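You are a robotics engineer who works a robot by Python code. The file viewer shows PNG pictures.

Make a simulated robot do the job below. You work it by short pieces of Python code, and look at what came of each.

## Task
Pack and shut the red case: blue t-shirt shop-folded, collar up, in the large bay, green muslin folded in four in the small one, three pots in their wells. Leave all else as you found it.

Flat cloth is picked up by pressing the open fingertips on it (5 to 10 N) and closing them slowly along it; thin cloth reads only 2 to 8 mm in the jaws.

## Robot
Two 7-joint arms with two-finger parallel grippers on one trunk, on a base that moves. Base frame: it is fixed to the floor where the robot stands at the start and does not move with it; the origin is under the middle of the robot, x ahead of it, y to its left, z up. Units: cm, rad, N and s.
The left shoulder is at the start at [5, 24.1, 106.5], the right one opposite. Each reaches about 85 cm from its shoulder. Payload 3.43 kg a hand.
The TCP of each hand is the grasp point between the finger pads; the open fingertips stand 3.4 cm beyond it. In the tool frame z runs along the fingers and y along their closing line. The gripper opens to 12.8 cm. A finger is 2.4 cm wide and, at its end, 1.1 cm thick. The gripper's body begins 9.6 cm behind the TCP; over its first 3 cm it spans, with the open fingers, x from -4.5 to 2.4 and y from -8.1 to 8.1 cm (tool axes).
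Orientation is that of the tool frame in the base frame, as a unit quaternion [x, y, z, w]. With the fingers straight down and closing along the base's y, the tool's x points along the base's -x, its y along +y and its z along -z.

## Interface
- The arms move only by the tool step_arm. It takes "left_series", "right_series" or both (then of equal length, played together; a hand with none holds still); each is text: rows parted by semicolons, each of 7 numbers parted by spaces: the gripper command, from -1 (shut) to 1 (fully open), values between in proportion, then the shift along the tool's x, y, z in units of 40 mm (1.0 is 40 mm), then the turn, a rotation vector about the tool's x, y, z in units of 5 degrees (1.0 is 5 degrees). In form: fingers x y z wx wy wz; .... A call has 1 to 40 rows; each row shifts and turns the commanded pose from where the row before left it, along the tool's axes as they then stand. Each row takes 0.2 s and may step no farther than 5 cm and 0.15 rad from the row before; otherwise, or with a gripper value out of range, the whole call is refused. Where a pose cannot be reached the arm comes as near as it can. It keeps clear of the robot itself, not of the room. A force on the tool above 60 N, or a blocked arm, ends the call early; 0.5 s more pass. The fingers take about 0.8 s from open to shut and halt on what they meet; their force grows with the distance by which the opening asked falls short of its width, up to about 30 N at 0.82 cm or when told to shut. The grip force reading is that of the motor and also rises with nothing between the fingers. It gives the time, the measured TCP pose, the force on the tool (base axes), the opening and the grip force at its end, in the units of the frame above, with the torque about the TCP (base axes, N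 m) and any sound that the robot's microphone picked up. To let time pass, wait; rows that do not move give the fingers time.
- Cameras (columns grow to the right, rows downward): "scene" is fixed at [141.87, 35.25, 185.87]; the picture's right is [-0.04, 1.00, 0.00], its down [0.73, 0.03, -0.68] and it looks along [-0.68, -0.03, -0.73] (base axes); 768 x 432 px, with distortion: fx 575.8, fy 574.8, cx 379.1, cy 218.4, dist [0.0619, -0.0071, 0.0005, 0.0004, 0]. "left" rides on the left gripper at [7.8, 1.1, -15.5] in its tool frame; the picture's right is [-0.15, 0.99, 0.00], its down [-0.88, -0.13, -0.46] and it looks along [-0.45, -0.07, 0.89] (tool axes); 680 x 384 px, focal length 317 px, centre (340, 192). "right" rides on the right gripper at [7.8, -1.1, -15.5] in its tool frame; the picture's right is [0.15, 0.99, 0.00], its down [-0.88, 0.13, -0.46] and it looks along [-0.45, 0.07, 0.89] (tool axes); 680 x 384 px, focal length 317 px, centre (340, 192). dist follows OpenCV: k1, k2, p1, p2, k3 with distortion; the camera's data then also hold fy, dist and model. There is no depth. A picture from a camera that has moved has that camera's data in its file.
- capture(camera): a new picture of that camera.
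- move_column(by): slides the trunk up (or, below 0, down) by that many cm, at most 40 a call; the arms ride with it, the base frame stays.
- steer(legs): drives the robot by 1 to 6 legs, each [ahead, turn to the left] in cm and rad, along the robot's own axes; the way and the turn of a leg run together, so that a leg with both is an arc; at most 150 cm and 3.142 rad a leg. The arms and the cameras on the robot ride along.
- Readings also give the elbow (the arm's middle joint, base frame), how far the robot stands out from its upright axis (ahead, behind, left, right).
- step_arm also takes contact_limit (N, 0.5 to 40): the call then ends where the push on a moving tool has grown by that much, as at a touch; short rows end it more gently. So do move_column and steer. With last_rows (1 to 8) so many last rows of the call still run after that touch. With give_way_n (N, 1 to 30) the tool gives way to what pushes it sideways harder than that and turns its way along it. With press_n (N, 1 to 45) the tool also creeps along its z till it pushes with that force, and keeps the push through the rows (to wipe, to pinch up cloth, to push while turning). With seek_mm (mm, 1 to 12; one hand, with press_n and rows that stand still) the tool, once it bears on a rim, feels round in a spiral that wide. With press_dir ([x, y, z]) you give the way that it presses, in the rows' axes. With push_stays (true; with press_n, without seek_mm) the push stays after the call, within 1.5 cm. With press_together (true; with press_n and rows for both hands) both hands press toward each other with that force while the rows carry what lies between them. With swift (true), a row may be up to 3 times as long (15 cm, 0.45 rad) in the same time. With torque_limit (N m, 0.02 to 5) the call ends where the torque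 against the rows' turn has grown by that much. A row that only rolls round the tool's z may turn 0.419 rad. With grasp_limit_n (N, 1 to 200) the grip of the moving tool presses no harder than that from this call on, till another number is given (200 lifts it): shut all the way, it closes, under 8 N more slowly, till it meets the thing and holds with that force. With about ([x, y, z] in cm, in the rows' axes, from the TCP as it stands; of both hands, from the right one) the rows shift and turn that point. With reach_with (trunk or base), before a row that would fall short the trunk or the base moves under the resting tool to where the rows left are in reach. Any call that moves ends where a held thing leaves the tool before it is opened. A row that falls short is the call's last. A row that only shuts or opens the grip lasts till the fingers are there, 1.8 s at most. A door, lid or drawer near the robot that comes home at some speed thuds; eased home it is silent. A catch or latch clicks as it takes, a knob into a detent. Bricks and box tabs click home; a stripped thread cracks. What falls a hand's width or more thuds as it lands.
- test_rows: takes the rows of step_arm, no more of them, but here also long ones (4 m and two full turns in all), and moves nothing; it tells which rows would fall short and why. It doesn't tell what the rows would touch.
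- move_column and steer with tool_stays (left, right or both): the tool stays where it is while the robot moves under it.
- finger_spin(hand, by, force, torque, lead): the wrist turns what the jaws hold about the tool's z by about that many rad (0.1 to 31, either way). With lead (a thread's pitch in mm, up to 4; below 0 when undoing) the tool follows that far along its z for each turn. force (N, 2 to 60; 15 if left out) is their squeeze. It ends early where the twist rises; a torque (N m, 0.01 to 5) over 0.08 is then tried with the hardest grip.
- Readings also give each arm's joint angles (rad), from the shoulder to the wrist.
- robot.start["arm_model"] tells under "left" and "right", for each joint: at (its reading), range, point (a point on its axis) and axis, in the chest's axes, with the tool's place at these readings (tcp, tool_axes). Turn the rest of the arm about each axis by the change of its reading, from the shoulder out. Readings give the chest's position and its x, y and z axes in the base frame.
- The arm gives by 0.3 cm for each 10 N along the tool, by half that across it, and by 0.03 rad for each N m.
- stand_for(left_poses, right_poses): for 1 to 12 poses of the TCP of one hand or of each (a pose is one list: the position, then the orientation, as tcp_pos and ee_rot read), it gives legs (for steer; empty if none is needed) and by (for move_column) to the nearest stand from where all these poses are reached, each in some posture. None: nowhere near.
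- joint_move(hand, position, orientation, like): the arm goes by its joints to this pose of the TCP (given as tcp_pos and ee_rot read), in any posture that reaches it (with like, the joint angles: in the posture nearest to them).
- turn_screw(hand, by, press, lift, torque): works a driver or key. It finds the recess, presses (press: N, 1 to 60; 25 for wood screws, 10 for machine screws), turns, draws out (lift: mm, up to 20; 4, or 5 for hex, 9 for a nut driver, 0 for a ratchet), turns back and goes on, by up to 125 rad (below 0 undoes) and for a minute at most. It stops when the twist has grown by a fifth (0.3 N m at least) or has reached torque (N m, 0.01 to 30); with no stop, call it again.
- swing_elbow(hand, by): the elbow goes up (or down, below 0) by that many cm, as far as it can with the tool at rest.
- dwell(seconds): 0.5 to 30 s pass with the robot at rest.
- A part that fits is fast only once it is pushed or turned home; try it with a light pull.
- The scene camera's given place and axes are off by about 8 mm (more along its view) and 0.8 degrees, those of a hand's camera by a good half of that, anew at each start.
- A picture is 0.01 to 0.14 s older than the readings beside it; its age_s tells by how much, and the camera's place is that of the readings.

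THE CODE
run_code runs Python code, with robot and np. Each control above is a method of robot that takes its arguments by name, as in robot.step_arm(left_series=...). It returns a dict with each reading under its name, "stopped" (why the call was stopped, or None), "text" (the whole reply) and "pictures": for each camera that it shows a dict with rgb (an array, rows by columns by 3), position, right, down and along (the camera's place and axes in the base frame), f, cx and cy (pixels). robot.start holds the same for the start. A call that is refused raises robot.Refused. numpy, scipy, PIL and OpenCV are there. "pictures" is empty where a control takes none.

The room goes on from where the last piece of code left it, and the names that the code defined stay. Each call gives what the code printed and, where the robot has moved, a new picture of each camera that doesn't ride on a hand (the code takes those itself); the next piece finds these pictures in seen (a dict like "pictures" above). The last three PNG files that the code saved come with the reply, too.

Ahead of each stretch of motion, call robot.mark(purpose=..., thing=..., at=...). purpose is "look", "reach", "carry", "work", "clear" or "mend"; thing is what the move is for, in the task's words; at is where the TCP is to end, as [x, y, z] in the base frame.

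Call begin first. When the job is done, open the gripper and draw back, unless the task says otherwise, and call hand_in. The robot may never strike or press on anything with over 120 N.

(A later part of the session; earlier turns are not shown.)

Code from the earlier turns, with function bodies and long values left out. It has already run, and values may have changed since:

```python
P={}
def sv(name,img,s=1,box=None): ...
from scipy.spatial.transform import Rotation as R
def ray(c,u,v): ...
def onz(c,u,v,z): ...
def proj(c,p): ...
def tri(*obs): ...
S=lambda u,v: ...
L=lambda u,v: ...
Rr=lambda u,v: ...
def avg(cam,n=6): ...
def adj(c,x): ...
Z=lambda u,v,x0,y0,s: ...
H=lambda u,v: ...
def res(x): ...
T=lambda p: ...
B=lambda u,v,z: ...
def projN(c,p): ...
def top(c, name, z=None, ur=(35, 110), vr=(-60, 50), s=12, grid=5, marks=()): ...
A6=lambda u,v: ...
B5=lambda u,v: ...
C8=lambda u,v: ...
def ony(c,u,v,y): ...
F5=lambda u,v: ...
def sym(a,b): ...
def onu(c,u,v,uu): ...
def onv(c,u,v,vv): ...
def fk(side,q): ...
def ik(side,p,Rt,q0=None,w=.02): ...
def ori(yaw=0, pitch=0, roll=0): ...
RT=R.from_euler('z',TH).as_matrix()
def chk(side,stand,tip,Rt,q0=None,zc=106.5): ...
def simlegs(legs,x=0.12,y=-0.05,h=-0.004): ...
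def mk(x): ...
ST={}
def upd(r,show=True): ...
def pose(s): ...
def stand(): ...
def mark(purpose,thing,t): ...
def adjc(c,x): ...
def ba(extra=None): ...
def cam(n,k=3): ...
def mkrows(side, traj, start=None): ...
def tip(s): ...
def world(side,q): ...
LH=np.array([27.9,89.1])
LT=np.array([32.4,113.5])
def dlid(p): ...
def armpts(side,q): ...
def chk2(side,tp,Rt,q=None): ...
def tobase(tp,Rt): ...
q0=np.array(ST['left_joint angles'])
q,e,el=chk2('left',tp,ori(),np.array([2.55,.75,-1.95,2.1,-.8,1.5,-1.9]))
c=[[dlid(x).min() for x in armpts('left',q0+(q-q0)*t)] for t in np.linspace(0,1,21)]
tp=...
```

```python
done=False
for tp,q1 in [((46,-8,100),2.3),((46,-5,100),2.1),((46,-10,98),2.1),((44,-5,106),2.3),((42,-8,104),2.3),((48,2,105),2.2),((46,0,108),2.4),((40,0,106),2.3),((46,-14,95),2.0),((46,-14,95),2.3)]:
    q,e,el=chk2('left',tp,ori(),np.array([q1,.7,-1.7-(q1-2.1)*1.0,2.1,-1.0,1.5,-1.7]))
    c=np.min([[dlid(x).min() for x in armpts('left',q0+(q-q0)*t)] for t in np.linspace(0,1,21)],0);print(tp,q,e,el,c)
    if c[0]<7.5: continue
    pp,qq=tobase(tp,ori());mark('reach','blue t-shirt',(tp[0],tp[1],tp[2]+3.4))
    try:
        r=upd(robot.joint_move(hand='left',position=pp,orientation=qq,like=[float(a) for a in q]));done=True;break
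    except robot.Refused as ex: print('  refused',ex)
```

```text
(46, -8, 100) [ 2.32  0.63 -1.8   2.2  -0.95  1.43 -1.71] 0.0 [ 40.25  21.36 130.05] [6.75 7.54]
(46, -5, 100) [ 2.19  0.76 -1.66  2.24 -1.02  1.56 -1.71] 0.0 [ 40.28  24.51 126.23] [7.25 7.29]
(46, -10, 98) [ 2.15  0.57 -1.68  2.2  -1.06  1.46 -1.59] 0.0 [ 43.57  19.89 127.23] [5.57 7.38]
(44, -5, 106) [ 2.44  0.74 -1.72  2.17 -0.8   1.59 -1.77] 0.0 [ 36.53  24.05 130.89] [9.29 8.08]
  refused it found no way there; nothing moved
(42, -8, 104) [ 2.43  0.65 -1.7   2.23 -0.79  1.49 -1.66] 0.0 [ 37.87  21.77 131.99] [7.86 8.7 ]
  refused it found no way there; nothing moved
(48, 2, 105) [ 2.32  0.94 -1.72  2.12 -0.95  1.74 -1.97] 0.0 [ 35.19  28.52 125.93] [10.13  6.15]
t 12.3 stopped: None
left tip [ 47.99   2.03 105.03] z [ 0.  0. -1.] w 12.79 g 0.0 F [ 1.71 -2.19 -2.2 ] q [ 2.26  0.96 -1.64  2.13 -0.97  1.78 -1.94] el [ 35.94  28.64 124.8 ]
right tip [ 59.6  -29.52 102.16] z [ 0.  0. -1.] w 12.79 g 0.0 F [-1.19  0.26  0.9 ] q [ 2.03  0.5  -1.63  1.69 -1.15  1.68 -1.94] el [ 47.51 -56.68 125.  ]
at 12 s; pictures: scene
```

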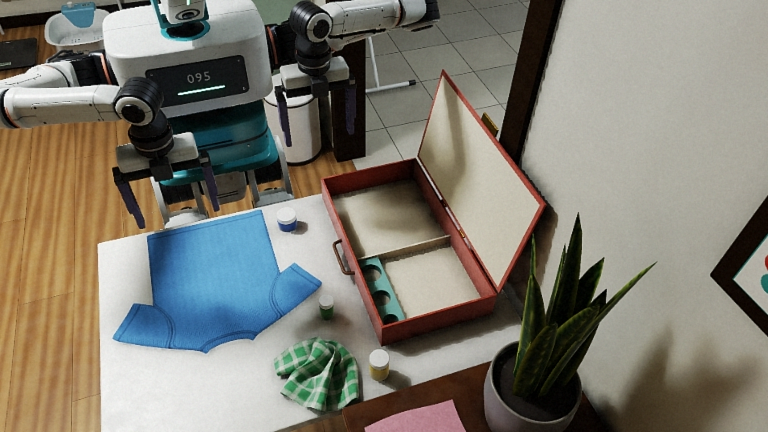

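```python
from scipy.interpolate import PchipInterpolator, CubicSpline
def traj(side,keys,start=None):
    # keys: (row index, tip, R, width). smooth, starts and ends at rest
    if start is None:
        p,Rm=pose(side);start=(p+3.4*Rm[:,2],Rm,WC.get(side,ST[side+'_width']))
    ks=[(0,)+tuple(start)]+list(keys);t=np.array([k[0] for k in ks],float)
    Ps=np.array([k[1] for k in ks],float);Rr_=ks[len(ks)//2][2]
    rv=np.array([R.from_matrix(k[2]@Rr_.T).as_rotvec() for k in ks])
    Y=np.c_[Ps,rv];tt=np.r_[t[0]-1,t,t[-1]+1];Y=np.r_[Y[:1],Y,Y[-1:]]
    f=PchipInterpolator(tt,Y);W=[k[3] for k in ks]
    return [(f(i)[:3],R.from_rotvec(f(i)[3:]).as_matrix()@Rr_,float(np.interp(i,t,W))) for i in range(1,int(t[-1])+1)]
WC={}
def go(left=None,right=None,test=False,show=True,**kw):
    a={}
    if left is not None: a['left_series']=mkrows('left',left)
    if right is not None: a['right_series']=mkrows('right',right)
    if test: print(robot.test_rows(**a)['text']);return
    r=upd(robot.step_arm(**a,**kw),show)
    if left is not None: WC['left']=left[-1][2]
    if right is not None: WC['right']=right[-1][2]
    return r
def sim(side,tr,every=3):
    q=np.array(ST[side+'_joint angles']);m=[99,99]
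    for i,(p,Rm,w) in enumerate(tr):
        q,e,el=chk2(side,p,Rm,q);c=[dlid(x).min() for x in armpts(side,q)];m=np.minimum(m,c)
        if i%every==0 or e>.1 or i==len(tr)-1: print(side,i,np.array(p),q,e,el,np.array(c))
    return m
Lk=[(6,(46.5,-9,96),ori(),5),(12,(45.5,-14.9,84.5),ori(),3.2)]
Rk=[(7,(66.5,-13,93),ori(17),5),(12,(67.9,-8.3,84.5),ori(25),3.5)]
Lf=[(14,(45.5,-16.2,82.3),ori(),0),(18,(45.5,-18.3,85),ori(0,0,15),0),(22,(45.5,-21.1,83.5),ori(0,0,35),0)]
Rf=[(14,(68.7,-9.5,82.3),ori(25),0),(18,(68.7,-18.5,90),ori(0,0,15),0),(22,(68.8,-27.8,83.5),ori(-25,0,35),0)]
go(traj('left',Lk+Lf),traj('right',Rk+Rf),test=True)
sim('left',traj('left',Lk+Lf));sim('right',traj('right',Rk+Rf))
```

```text
left hand would fall short: row 22 (row 22: the arm would meet the robot's body; short by 0.6 cm and 0.035 rad; no clear posture reaches the last pose from here; it does with the tool turned by [-0.244, -0.105, 0.0] rad about the base axes; with reach_with the robot looks for a place from which the rows are in reach)
left 0 [ 47.9    1.39 104.6 ] [ 2.25  0.93 -1.64  2.13 -0.97  1.75 -1.92] 0.0 [ 36.28  28.32 125.03] [14.36 22.  ]
left 3 [47.06 -5.   99.84] [ 2.17  0.75 -1.68  2.21 -1.03  1.56 -1.73] 0.0 [ 40.57  24.34 126.03] [15.24 27.42]
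left 6 [ 46.29 -10.22  94.16] [ 2.08  0.56 -1.74  2.23 -1.16  1.4  -1.56] 0.0 [ 44.81  19.49 125.56] [17.67 31.53]
left 9 [ 45.67 -13.27  87.92] [ 1.97  0.41 -1.84  2.23 -1.34  1.27 -1.42] 0.0 [ 47.94  15.52 123.32] [19.53 34.19]
left 12 [ 45.5  -15.59  83.07] [ 1.87  0.3  -1.92  2.19 -1.48  1.2  -1.34] 0.0 [ 49.94  12.13 120.83] [21.55 36.35]
left 15 [ 45.5  -17.24  83.65] [ 1.88  0.15 -1.89  2.08 -1.4   1.28 -1.32] 0.0 [ 50.61   7.8  121.42] [25.84 38.47]
left 18 [ 45.5  -19.08  84.77] [ 1.89 -0.14 -1.89  1.8  -1.23  1.51 -1.35] 0.0 [ 50.24  -1.21 121.64] [32.05 40.46]
left 21 [ 45.5 -21.1  83.5] [ 1.58 -0.35 -1.8   1.46 -1.4   1.94 -1.35] 0.0 [ 49.75  -7.59 112.38] [34.02 43.29]
right 0 [ 59.93 -28.77 101.83] [ 2.02  0.49 -1.64  1.67 -1.16  1.68 -1.95] 0.0 [ 47.88 -56.07 124.84] [63.11 51.16]
right 3 [ 63.37 -20.79  98.06] [ 1.93  0.22 -1.66  1.42 -1.22  1.61 -2.09] 0.0 [ 50.98 -48.13 123.11] [54.45 42.71]
right 6 [ 66.5 -13.   93. ] [ 1.81 -0.06 -1.7   1.06 -1.29  1.56 -2.31] 0.0 [ 51.95 -39.31 119.67] [45.83 34.43]
right 9 [67.37 -9.32 87.71] [ 1.71 -0.21 -1.75  0.87 -1.34  1.5  -2.46] 0.0 [ 51.54 -34.84 116.26] [41.25 30.82]
right 12 [68.38 -8.68 83.08] [ 1.61 -0.27 -1.79  0.75 -1.37  1.45 -2.56] 0.0 [ 51.18 -33.11 113.39] [39.78 30.29]
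right 15 [ 68.7  -13.3   86.15] [ 1.68 -0.01 -1.74  1.06 -1.34  1.4  -2.35] 0.0 [ 52.86 -41.11 115.55] [47.36 34.57]
right 18 [ 68.72 -21.24  88.98] [ 1.68  0.45 -1.67  1.44 -1.27  1.23 -2.05] 0.0 [ 51.   -54.88 115.37] [62.16 42.69]
right 21 [ 68.8 -27.8  83.5] [ 1.47  0.75 -1.63  1.51 -1.15  1.03 -2.09] 0.0 [ 46.48 -62.96 109.9 ] [73.   50.54]
at 12 s; pictures: scene
```

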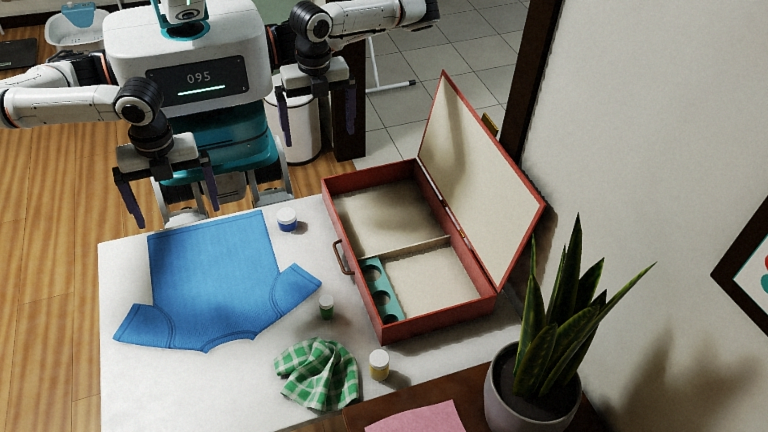

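```python
mark('reach','blue t-shirt',(67.9,-8.3,87.9))
r=go(traj('left',Lk),traj('right',Rk))
def look(s=2,cams=('left','right')):
    for c in cams:
        P[c]=cam(c);sv(c,P[c],s)
look()
```

```text
t 15.1 stopped: None
left tip [ 45.5  -14.95  84.47] z [-0. -0. -1.] w 3.2 g 0.1 F [-0.26  0.43 -0.1 ] q [ 1.9   0.34 -1.9   2.21 -1.44  1.22 -1.36] el [ 49.59  13.2  121.6 ]
right tip [67.91 -8.31 84.47] z [ 0. -0. -1.] w 3.48 g 0.2 F [-0.35 -1.15  0.7 ] q [ 1.63 -0.28 -1.75  0.75 -1.39  1.48 -2.53] el [ 51.01 -33.   113.9 ]
  | left joints allow a turn about the tool's z of: [1.571, -5.411]
  | right joints allow a turn about the tool's z of: [4.363, -0.349]
at 15 s; pictures: scene, left.png, right.png
```

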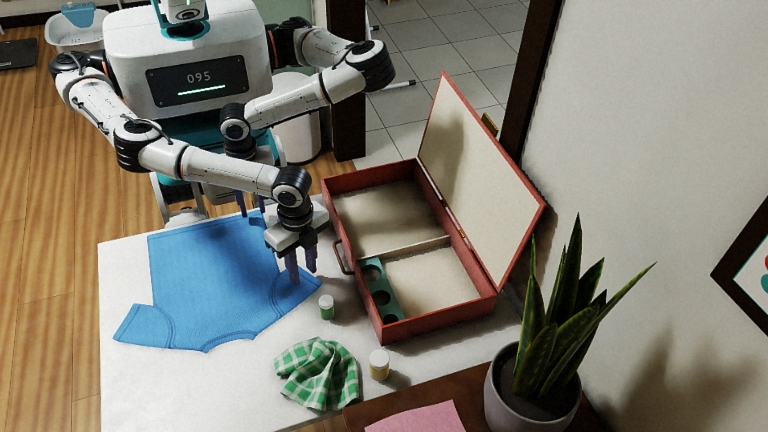

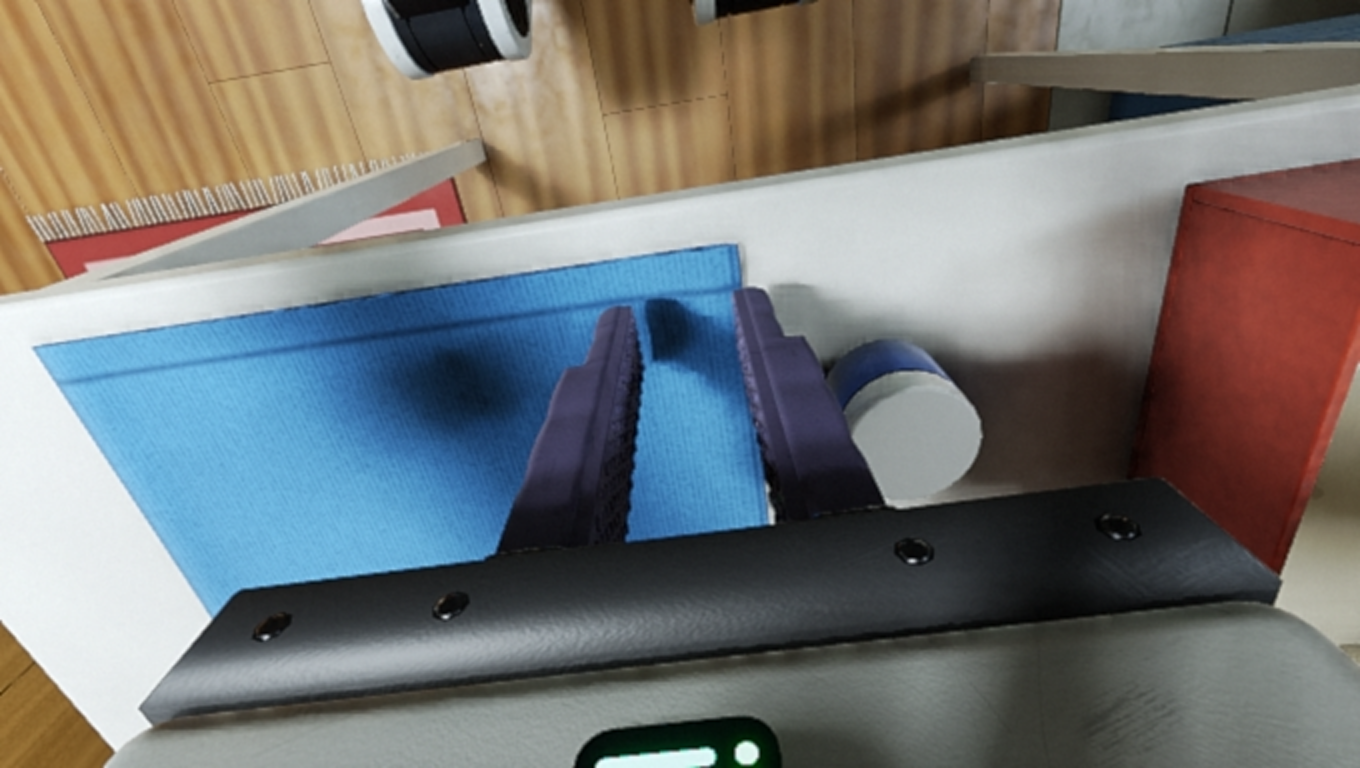

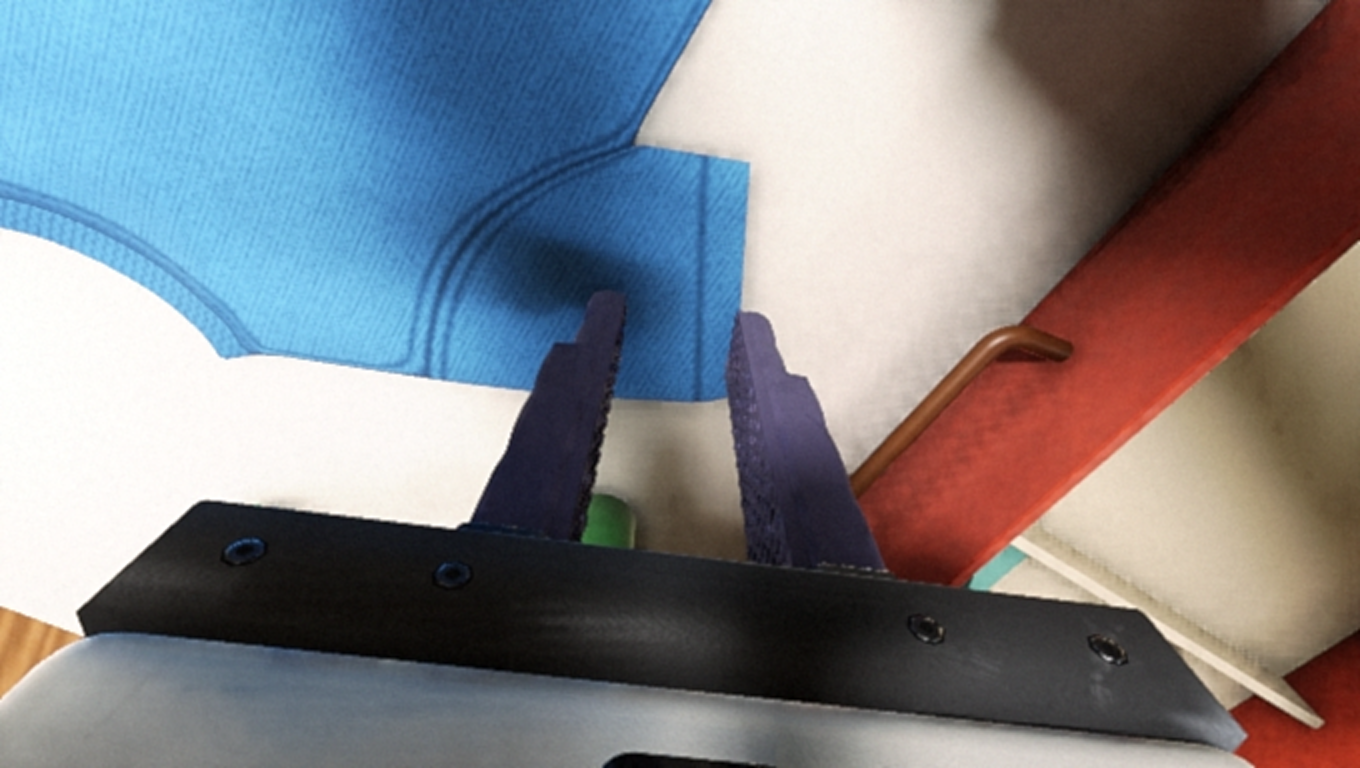

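```python
def at(c,u,v,z=82.3,s=2): return T(onz(P[c] if isinstance(c,str) else c,*Z(u,v,0,0,s),z))
print('hemL',at('left',738,243),'edge',at('left',767,520),'hemR',at('left',33,347))
print('cuff lo',at('right',750,162),'cuff edge',at('right',742,305),'pit',at('right',638,145),'neckL',at('right',226,358))
for s in('left','right'):
    p,Rm=pose(s);w=ST[s+'_width']
    print(s,[ (proj(P[s],B(*(p+Rm@np.array([1.0,y,3.4]))))+.5)*2-.5 for y in(-w/2,w/2)])
```

```text
hemL [ 43.38 -12.62  82.3 ] edge [ 55.67 -12.71  82.3 ] hemR [ 43.29 -39.33  82.3 ]
cuff lo [62.17 -9.31 82.3 ] cuff edge [66.33 -6.62 82.3 ] pit [ 63.75 -12.65  82.3 ] neckL [ 78.85 -21.72  82.3 ]
left [array([628.81, 310.67]), array([724.94, 296.63])]
right [array([631.11, 302.82]), array([735.66, 317.82])]
at 15 s; pictures: none, as the robot has not moved
```

```python
def cur(s):
    p,Rm=pose(s);return p+3.4*Rm[:,2],Rm
def pinch_rows(side,w,keep,n=None,wait=3):
    # keep: +1 keeps the finger on the tool's +y side still, -1 the other, 0 symmetric
    p,Rm=cur(side);n=n or int(w/.4);tr=[(p,Rm,w)]*wait
    for i in range(1,n+1):
        wi=w*(1-i/n);tr.append((p+keep*Rm[:,1]*(w-max(wi,.5))/2,Rm,wi))
    return tr+[tr[-1]]*3
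r=go(traj('left',[(3,(45.5,-15.0,82.7),ori(),3.2)]),traj('right',[(3,(68.03,-8.57,82.7),ori(25),3.5)]),show=False)
mark('work','blue t-shirt',(68.6,-9.9,85.6))
r=go(pinch_rows('left',3.2,-1,8),pinch_rows('right',3.5,-1,8),press_n=7)
look()
```

```text
t 23.9 stopped: None
left tip [ 45.53 -16.34  82.23] z [ 0.  0. -1.] w 0.39 g 30.0 F [0.11 2.43 7.2 ] q [ 1.85  0.27 -1.93  2.17 -1.51  1.2  -1.32] el [ 50.49  11.12 120.2 ]
right tip [68.64 -9.8  82.26] z [ 0.  0. -1.] w 0.42 g 6.2 F [-1.66  3.14  6.7 ] q [ 1.59 -0.24 -1.77  0.79 -1.41  1.44 -2.56] el [ 51.54 -34.39 112.8 ]
  | left joints allow a turn about the tool's z of: [1.571, -4.363]
  | right joints allow a turn about the tool's z of: [5.585, -0.349]
at 24 s; pictures: scene, left.png, right.png
```

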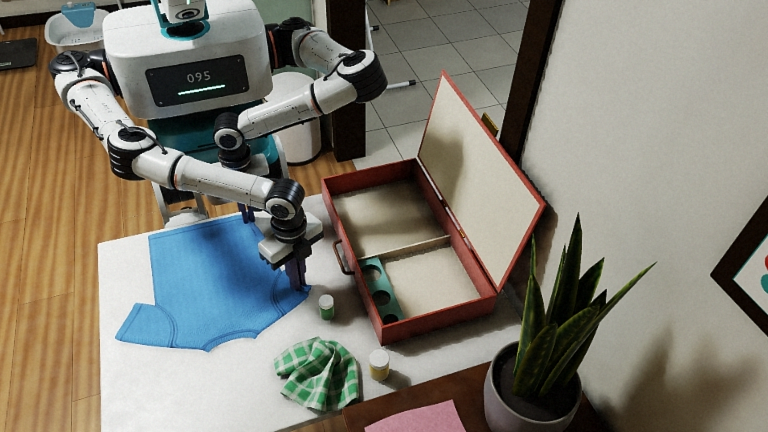

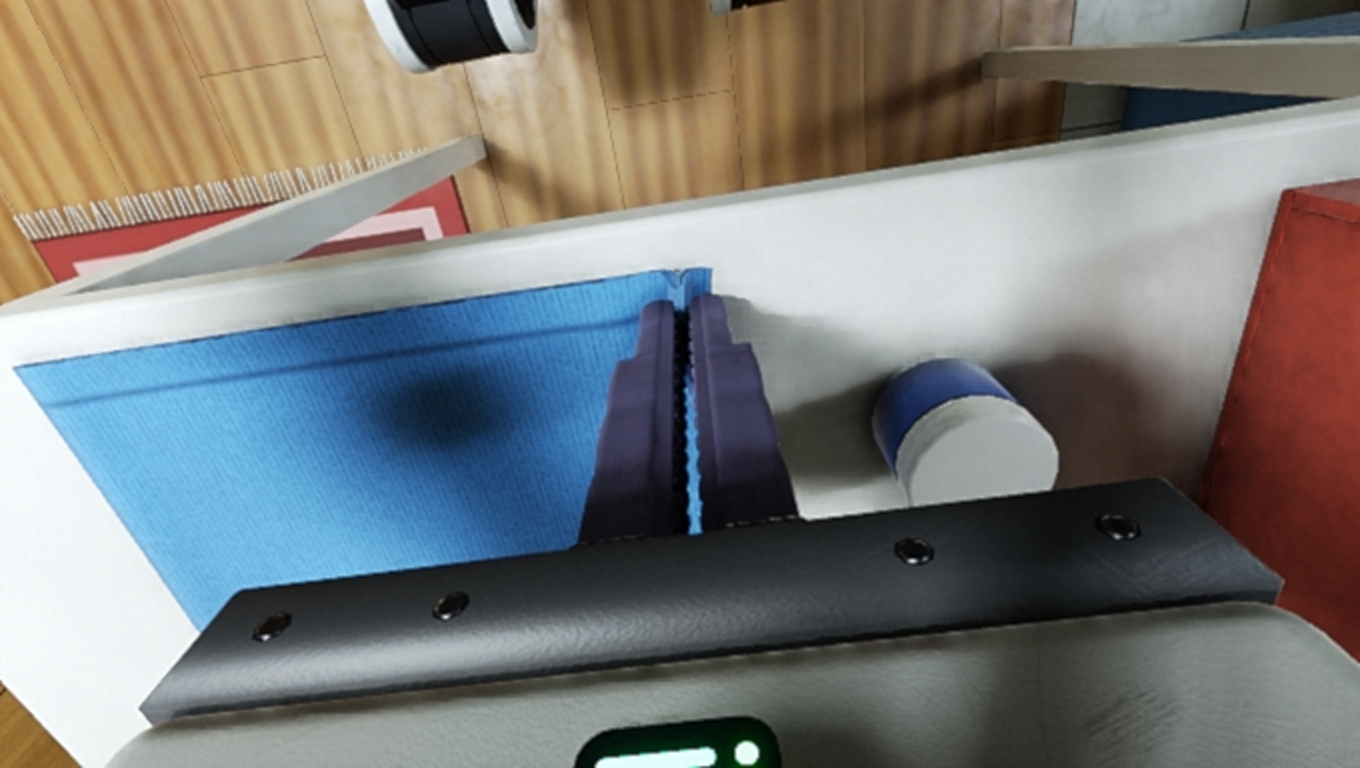

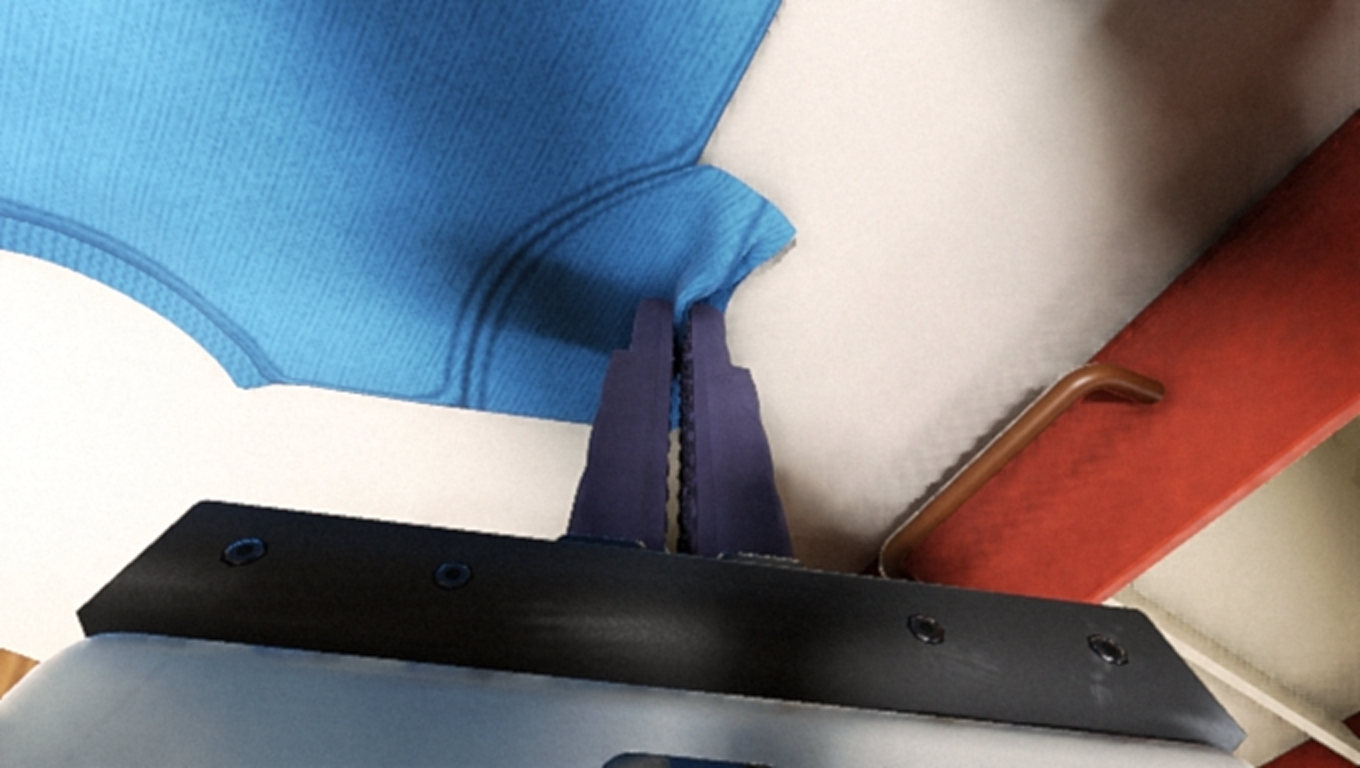

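```python
def slerp(Ra,Rb,t): return R.from_rotvec(R.from_matrix(Rb@Ra.T).as_rotvec()*t).as_matrix()@Ra
def ease(t): return t*t*(3-2*t)*.6+.4*t
def arc(side,p1,R1,h,n,lag=0,start=None,w=0):
    p0,R0_=start or cur(side);p1=np.array(p1,float);tr=[]
    for i in range(1,n+1):
        t=ease(i/n);a=np.pi*t;s=.75*(1-np.cos(a))/2+.25*t
        p=p0+(p1-p0)*s;p[2]+=h*np.sin(a)
        tr.append((p,slerp(R0_,R1,np.clip((t-lag)/(1-lag),0,1)),w))
    return tr
mark('work','blue t-shirt',(68.8,-29.5,86.5))
tl=arc('left',(45.5,-21.0,83.7),ori(0,0,26),1.9,16);tr_=arc('right',(68.8,-27.4,83.9),ori(-25,0,35),6.2,16)
go(tl,tr_,test=True)
r=go(tl,tr_)
look();P['scene']=cam('scene');top(P['scene'],'a',ur=(38,85),vr=(-52,0),s=18)
```

```text
every row is in reach
t 27.6 stopped: None
left tip [ 45.5  -21.05  83.44] z [-0.    0.44 -0.9 ] w 0.36 g 29.5 F [ 1.09  1.39 -1.7 ] q [ 1.84 -0.28 -1.92  1.64 -1.22  1.59 -1.36] el [ 49.76  -5.59 119.7 ]
right tip [ 68.87 -27.52  83.7 ] z [-0.    0.57 -0.82] w 0.39 g 6.0 F [-0.8  -0.11  3.2 ] q [ 1.44  0.73 -1.58  1.5  -1.18  1.05 -2.06] el [ 46.55 -62.87 109.3 ]
  | left joints allow a turn about the tool's z of: [1.571, -0.349]
  | right joints allow a turn about the tool's z of: [5.585, -0.873]
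at 30 s; pictures: scene, left.png, right.png, a.png
```

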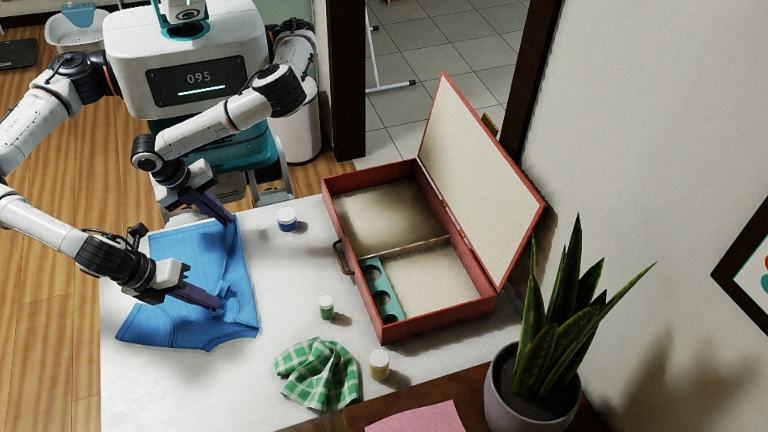

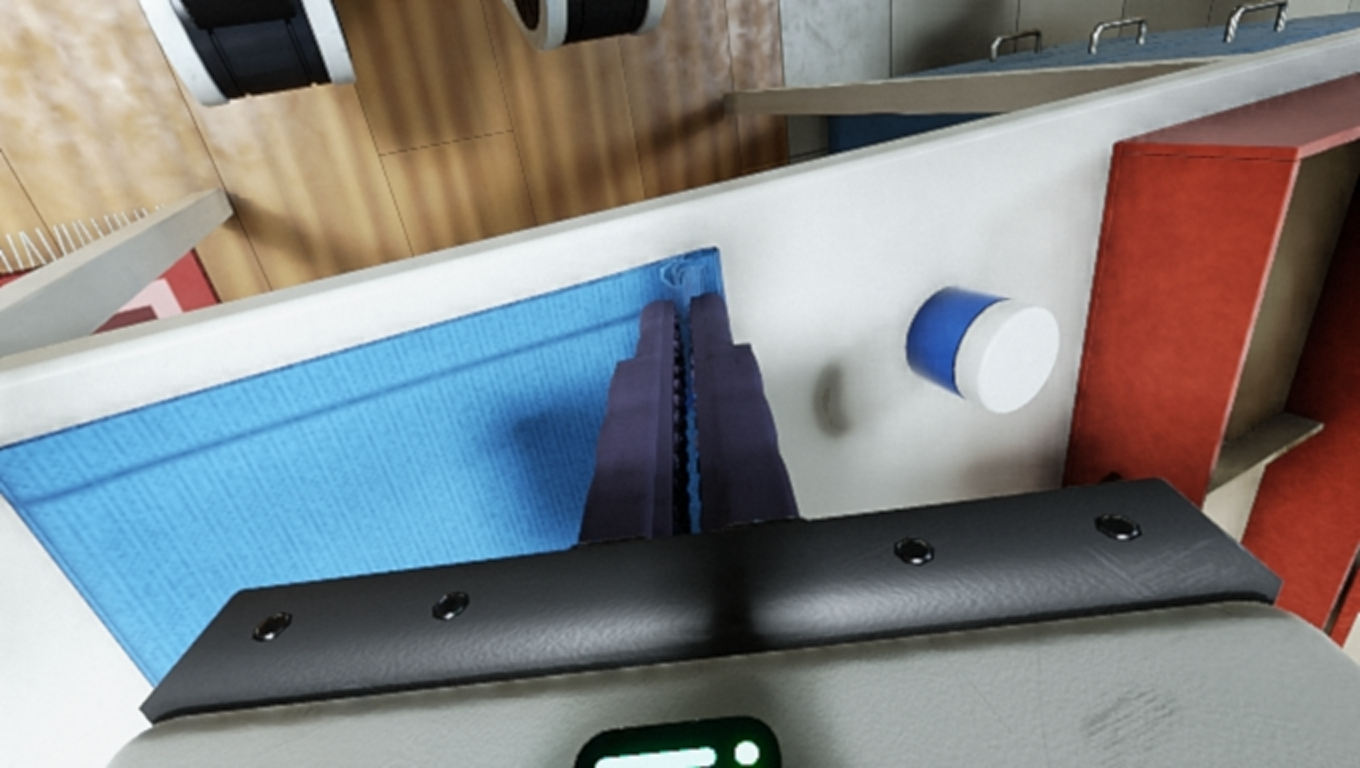

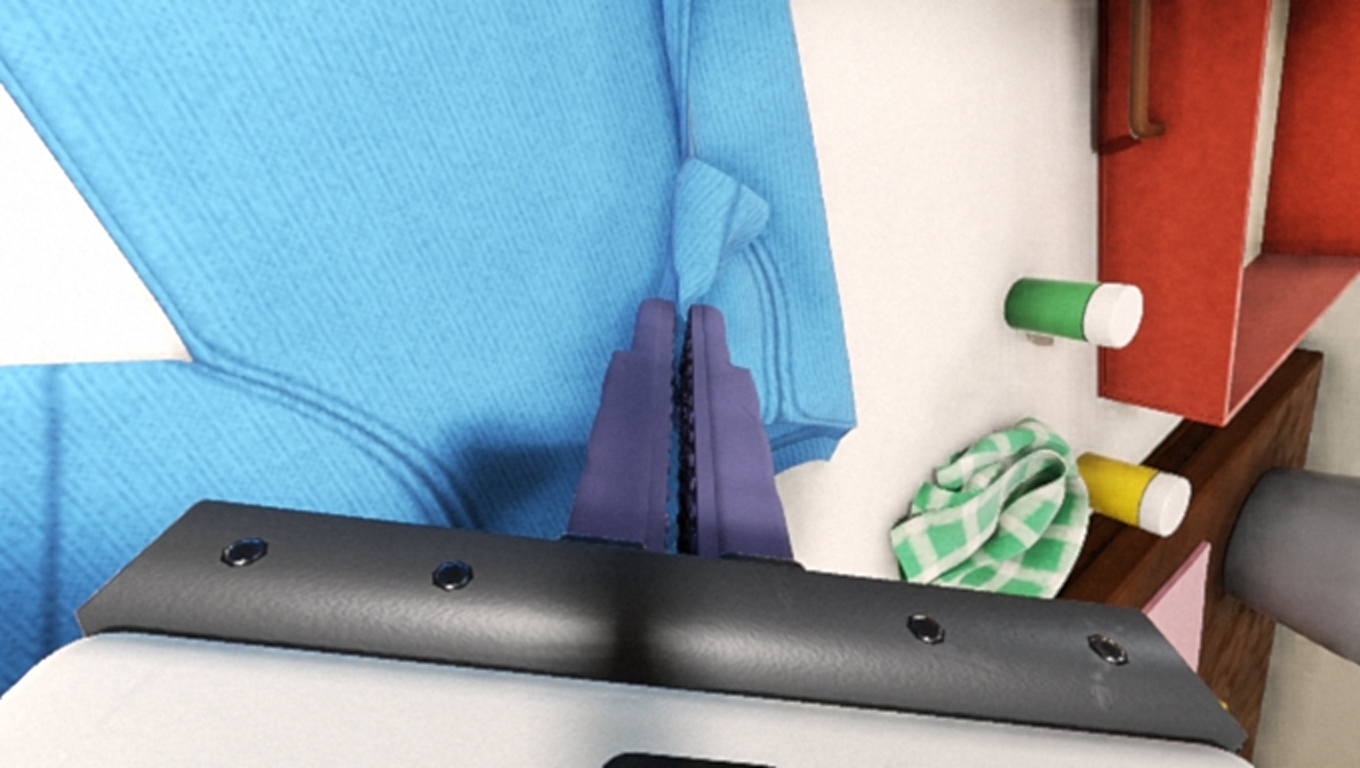

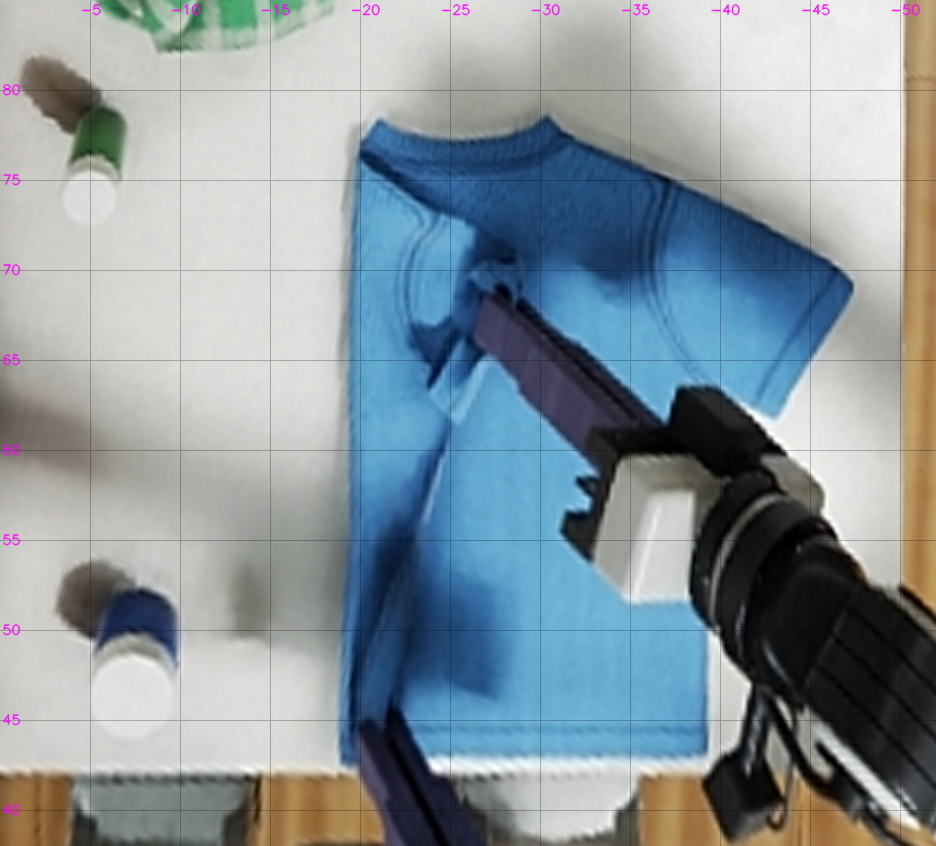

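```python
def open_rows(side,w,keep,n=4,extra=(0,0,0)):
    p,Rm=cur(side);tr=[]
    for i in range(1,n+1):
        wi=.4+(w-.4)*i/n;tr.append((p-keep*Rm[:,1]*(wi-.4)/2+np.array(extra)*i/n,Rm,wi))
    return tr
mark('clear','blue t-shirt',(68.8,-30,88))
r=go(open_rows('left',3.2,-1,4,(0,-.8,.3)),open_rows('right',3.5,-1,4,(0,-1.0,.3)))
look();P['scene']=cam('scene');top(P['scene'],'a',ur=(38,85),vr=(-52,0),s=18)
```

```text
t 31.2 stopped: None
left tip [ 45.54 -20.6   84.32] z [-0.01  0.44 -0.9 ] w 3.17 g 0.0 F [ 0.61  0.19 -2.2 ] q [ 1.85 -0.26 -1.9   1.66 -1.2   1.6  -1.37] el [ 49.89  -5.   120.2 ]
right tip [ 69.47 -27.36  84.74] z [-0.    0.57 -0.82] w 3.51 g 0.0 F [-0.41 -1.02  2.1 ] q [ 1.45  0.72 -1.57  1.48 -1.17  1.08 -2.06] el [ 46.83 -62.44 109.6 ]
  | left joints allow a turn about the tool's z of: [1.571, -0.698]
  | right joints allow a turn about the tool's z of: [5.585, -0.873]
at 31 s; pictures: scene, left.png, right.png, a.png
```

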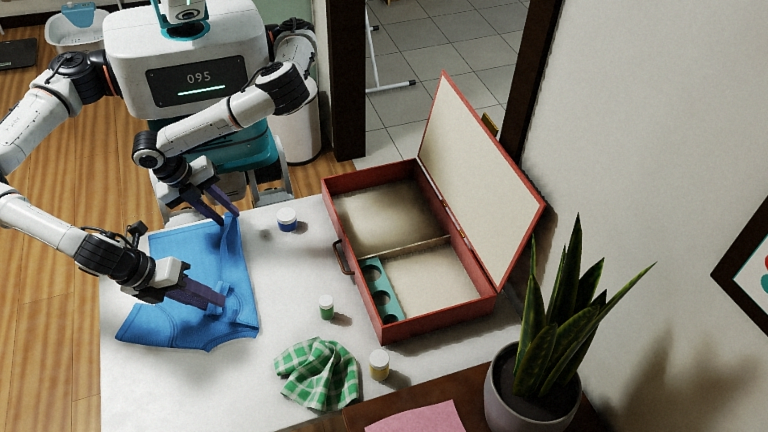

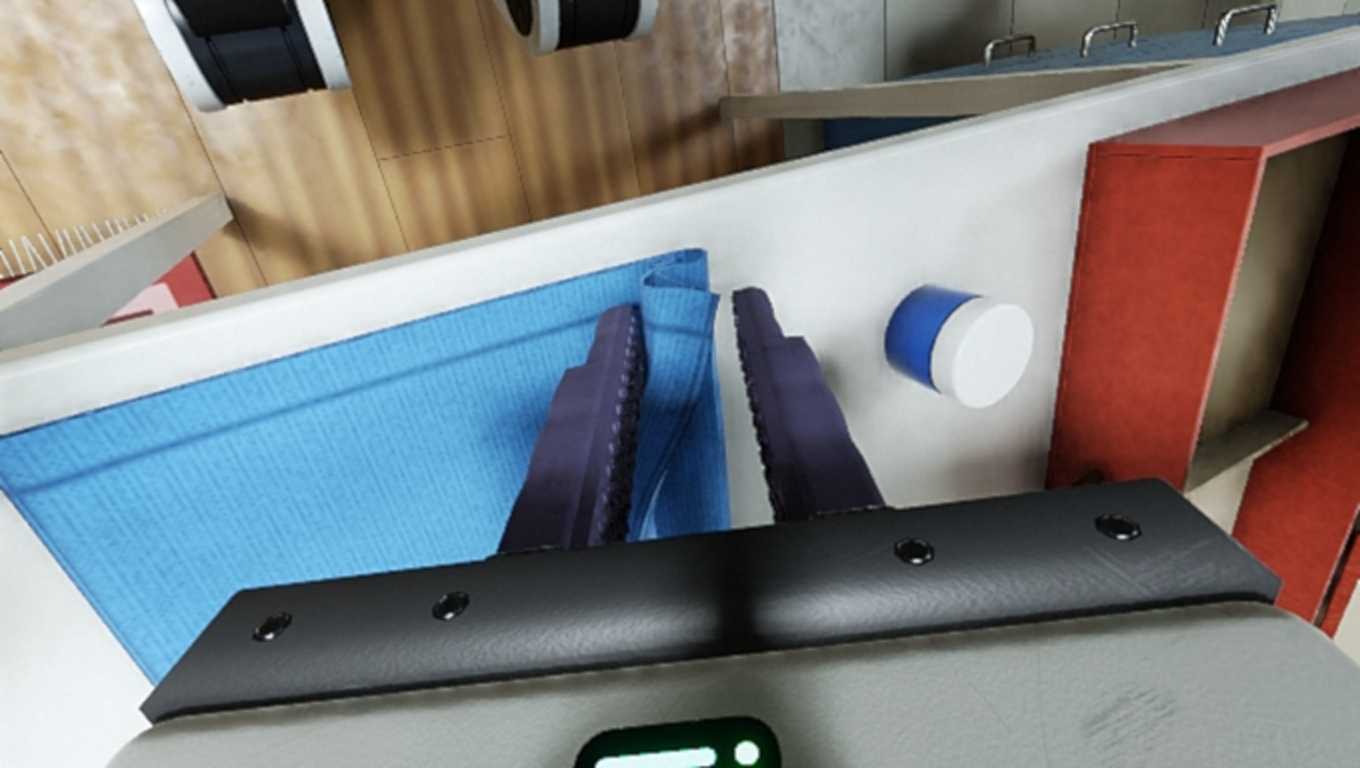

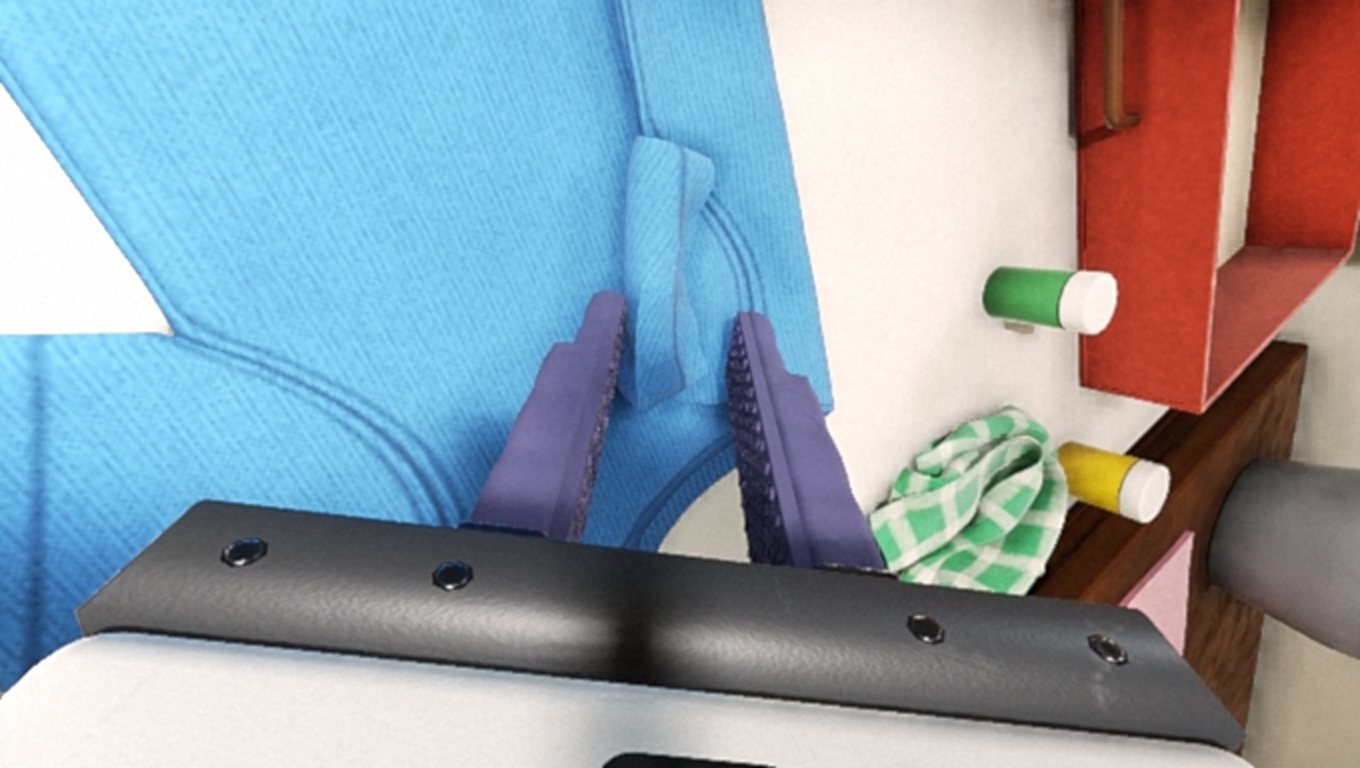

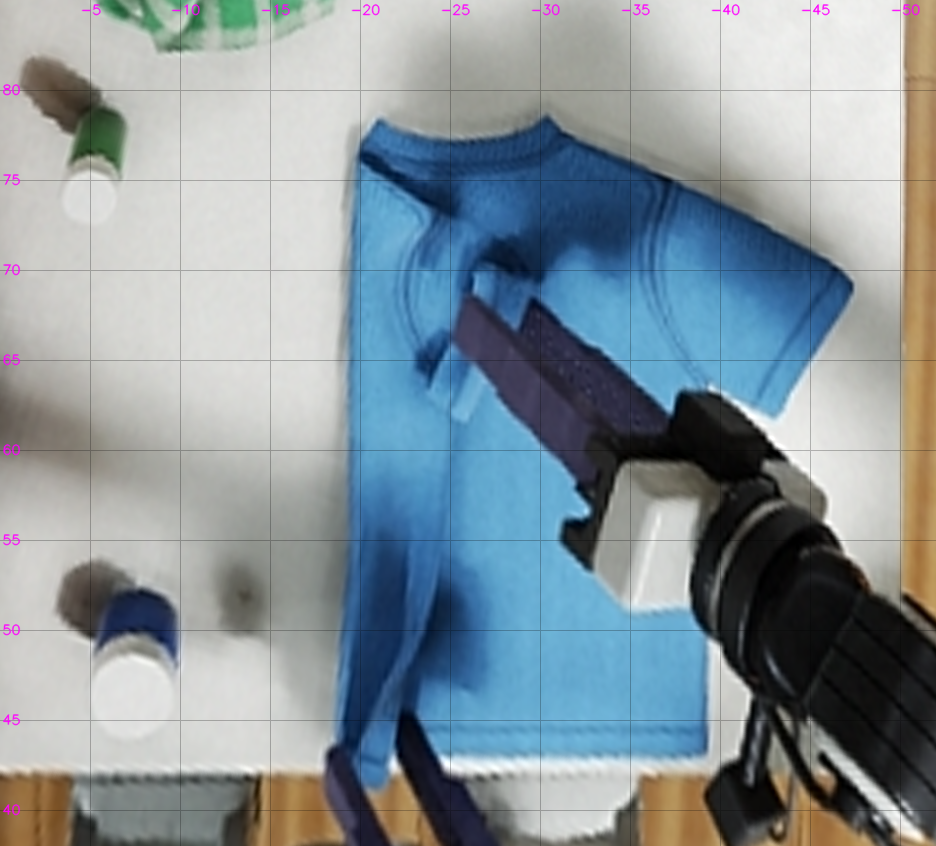

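```python
Lk=[(4,(45.5,-22.6,83.7),ori(0,0,10),3.2),(9,(45.5,-28,83.3),ori(0,0,0),3.2),(15,(45.5,-36.7,84.3),ori(),3.2)]
Rk=[(4,(68.6,-29.5,83.9),ori(-25,0,14),3.5),(9,(66.6,-35.5,83.3),ori(-25,0,0),3.5),(15,(67.8,-43.1,84.3),ori(-25),3.5)]
tl,tr_=traj('left',Lk),traj('right',Rk)
t=robot.test_rows(left_series=mkrows('left',tl),right_series=mkrows('right',tr_))['text'];print(t)
if t.startswith('every'):
    mark('reach','blue t-shirt',(67.8,-43.1,87.7))
    r=go(tl,tr_)
    look();P['scene']=cam('scene');top(P['scene'],'a',ur=(38,85),vr=(-52,0),s=18)
```

```text
left hand would fall short: row 14 (row 14: the arm would meet the robot's body; short by 1.1 cm and 0.0 rad; no clear posture reaches the last pose from here; it does with the tool turned by [-0.244, -0.105, 0.0] rad about the base axes; with reach_with the robot looks for a place from which the rows are in reach)
at 31 s; pictures: scene
```

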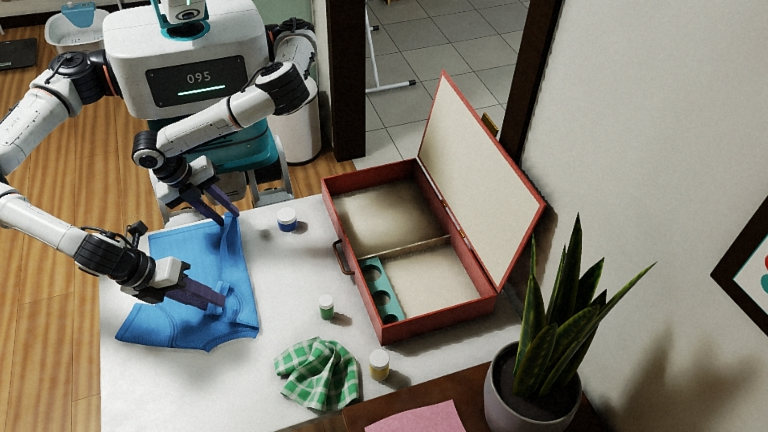

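```python
for u,pt in [(46.3,0),(45.8,-8),(45.8,-14),(46.5,-10),(45.8,10)]:
    Lk=[(4,(45.5,-22.6,83.7),ori(0,0,10),3.2),(9,(45.5,-28,83.3),ori(0,pt/2,0),3.2),(15,(u,-36.7,84.0),ori(0,pt),3.2),(17,(u,-36.7,82.3),ori(0,pt),3.2)]
    print(u,pt,chk2('left',(u,-36.7,82.3),ori(0,pt)),robot.test_rows(left_series=mkrows('left',traj('left',Lk)))['text'][:150])
```

```text
46.3 0 (array([ 1.71, -0.35, -1.78,  1.45, -1.4 ,  1.33, -1.39]), np.float64(0.0), array([ 49.51,  -7.61, 116.19])) left hand would fall short: row 14 (row 14: the arm would meet the robot's body; short by 1.1 cm and 0.0 rad; no clear posture reaches the last pose f
45.8 -8 (array([ 1.69, -0.34, -1.79,  1.35, -1.25,  1.33, -1.53]), np.float64(0.0), array([ 49.69,  -7.35, 115.59])) every row is in reach
45.8 -14 (array([ 1.64, -0.34, -1.78,  1.26, -1.19,  1.38, -1.64]), np.float64(0.0), array([ 49.84,  -7.27, 114.13])) left hand would fall short: row 15 (row 15: the arm would meet the robot's body; short by 0.5 cm and 0.0 rad; no clear posture reaches the last pose f
46.5 -10 (array([ 1.67, -0.34, -1.79,  1.3 , -1.23,  1.35, -1.59]), np.float64(0.0), array([ 49.76,  -7.3 , 115.03])) every row is in reach
45.8 10 (array([ 1.38, -0.35, -1.57,  1.58, -1.91,  1.69, -1.25]), np.float64(0.09), array([ 49.23,  -7.65, 107.26])) left hand would fall short: row 14, 15 (row 14: the arm would meet the robot's body; short by 1.1 cm and 0.017 rad; no clear posture reaches the last
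at 31 s; pictures: scene
```

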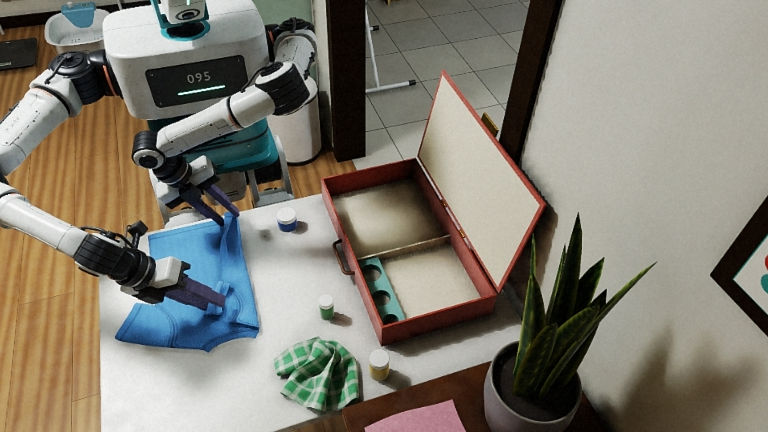

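```python
Lk=[(4,(45.5,-22.6,83.7),ori(0,0,10),3.2),(9,(45.5,-28,83.3),ori(0,-4,0),3.2),(15,(45.8,-36.7,84.0),ori(0,-8),3.2)]
def gos(tl=None,tr=None,**kw):
    a={}
    if tl is not None: a['left_series']=mkrows('left',tl)
    if tr is not None: a['right_series']=mkrows('right',tr)
    t=robot.test_rows(**a)['text']
    if not t.startswith('every'): raise RuntimeError(t)
    return go(tl,tr,**kw)
mark('reach','blue t-shirt',(67.8,-43.1,87.7))
r=gos(traj('left',Lk),traj('right',Rk))
look();P['scene']=cam('scene');top(P['scene'],'a',ur=(38,85),vr=(-52,0),s=18)
```

```text
t 35.2 stopped: None
left tip [ 45.85 -36.7   83.92] z [-0.13  0.01 -0.99] w 3.17 g 0.0 F [ 0.52 -0.31 -0.6 ] q [ 1.54 -0.31 -1.6   1.36 -1.46  1.54 -1.49] el [ 50.26  -6.76 111.6 ]
right tip [ 67.87 -43.17  84.29] z [-0.01  0.   -1.  ] w 3.51 g 0.1 F [-0.67 -0.06  2.7 ] q [ 1.72  0.75 -1.82  1.57 -1.46  1.42 -1.9 ] el [ 46.11 -63.44 115.5 ]
  | left joints allow a turn about the tool's z of: [1.396, -1.571]
  | right joints allow a turn about the tool's z of: [4.887, -1.047]
at 35 s; pictures: scene, left.png, right.png, a.png
```

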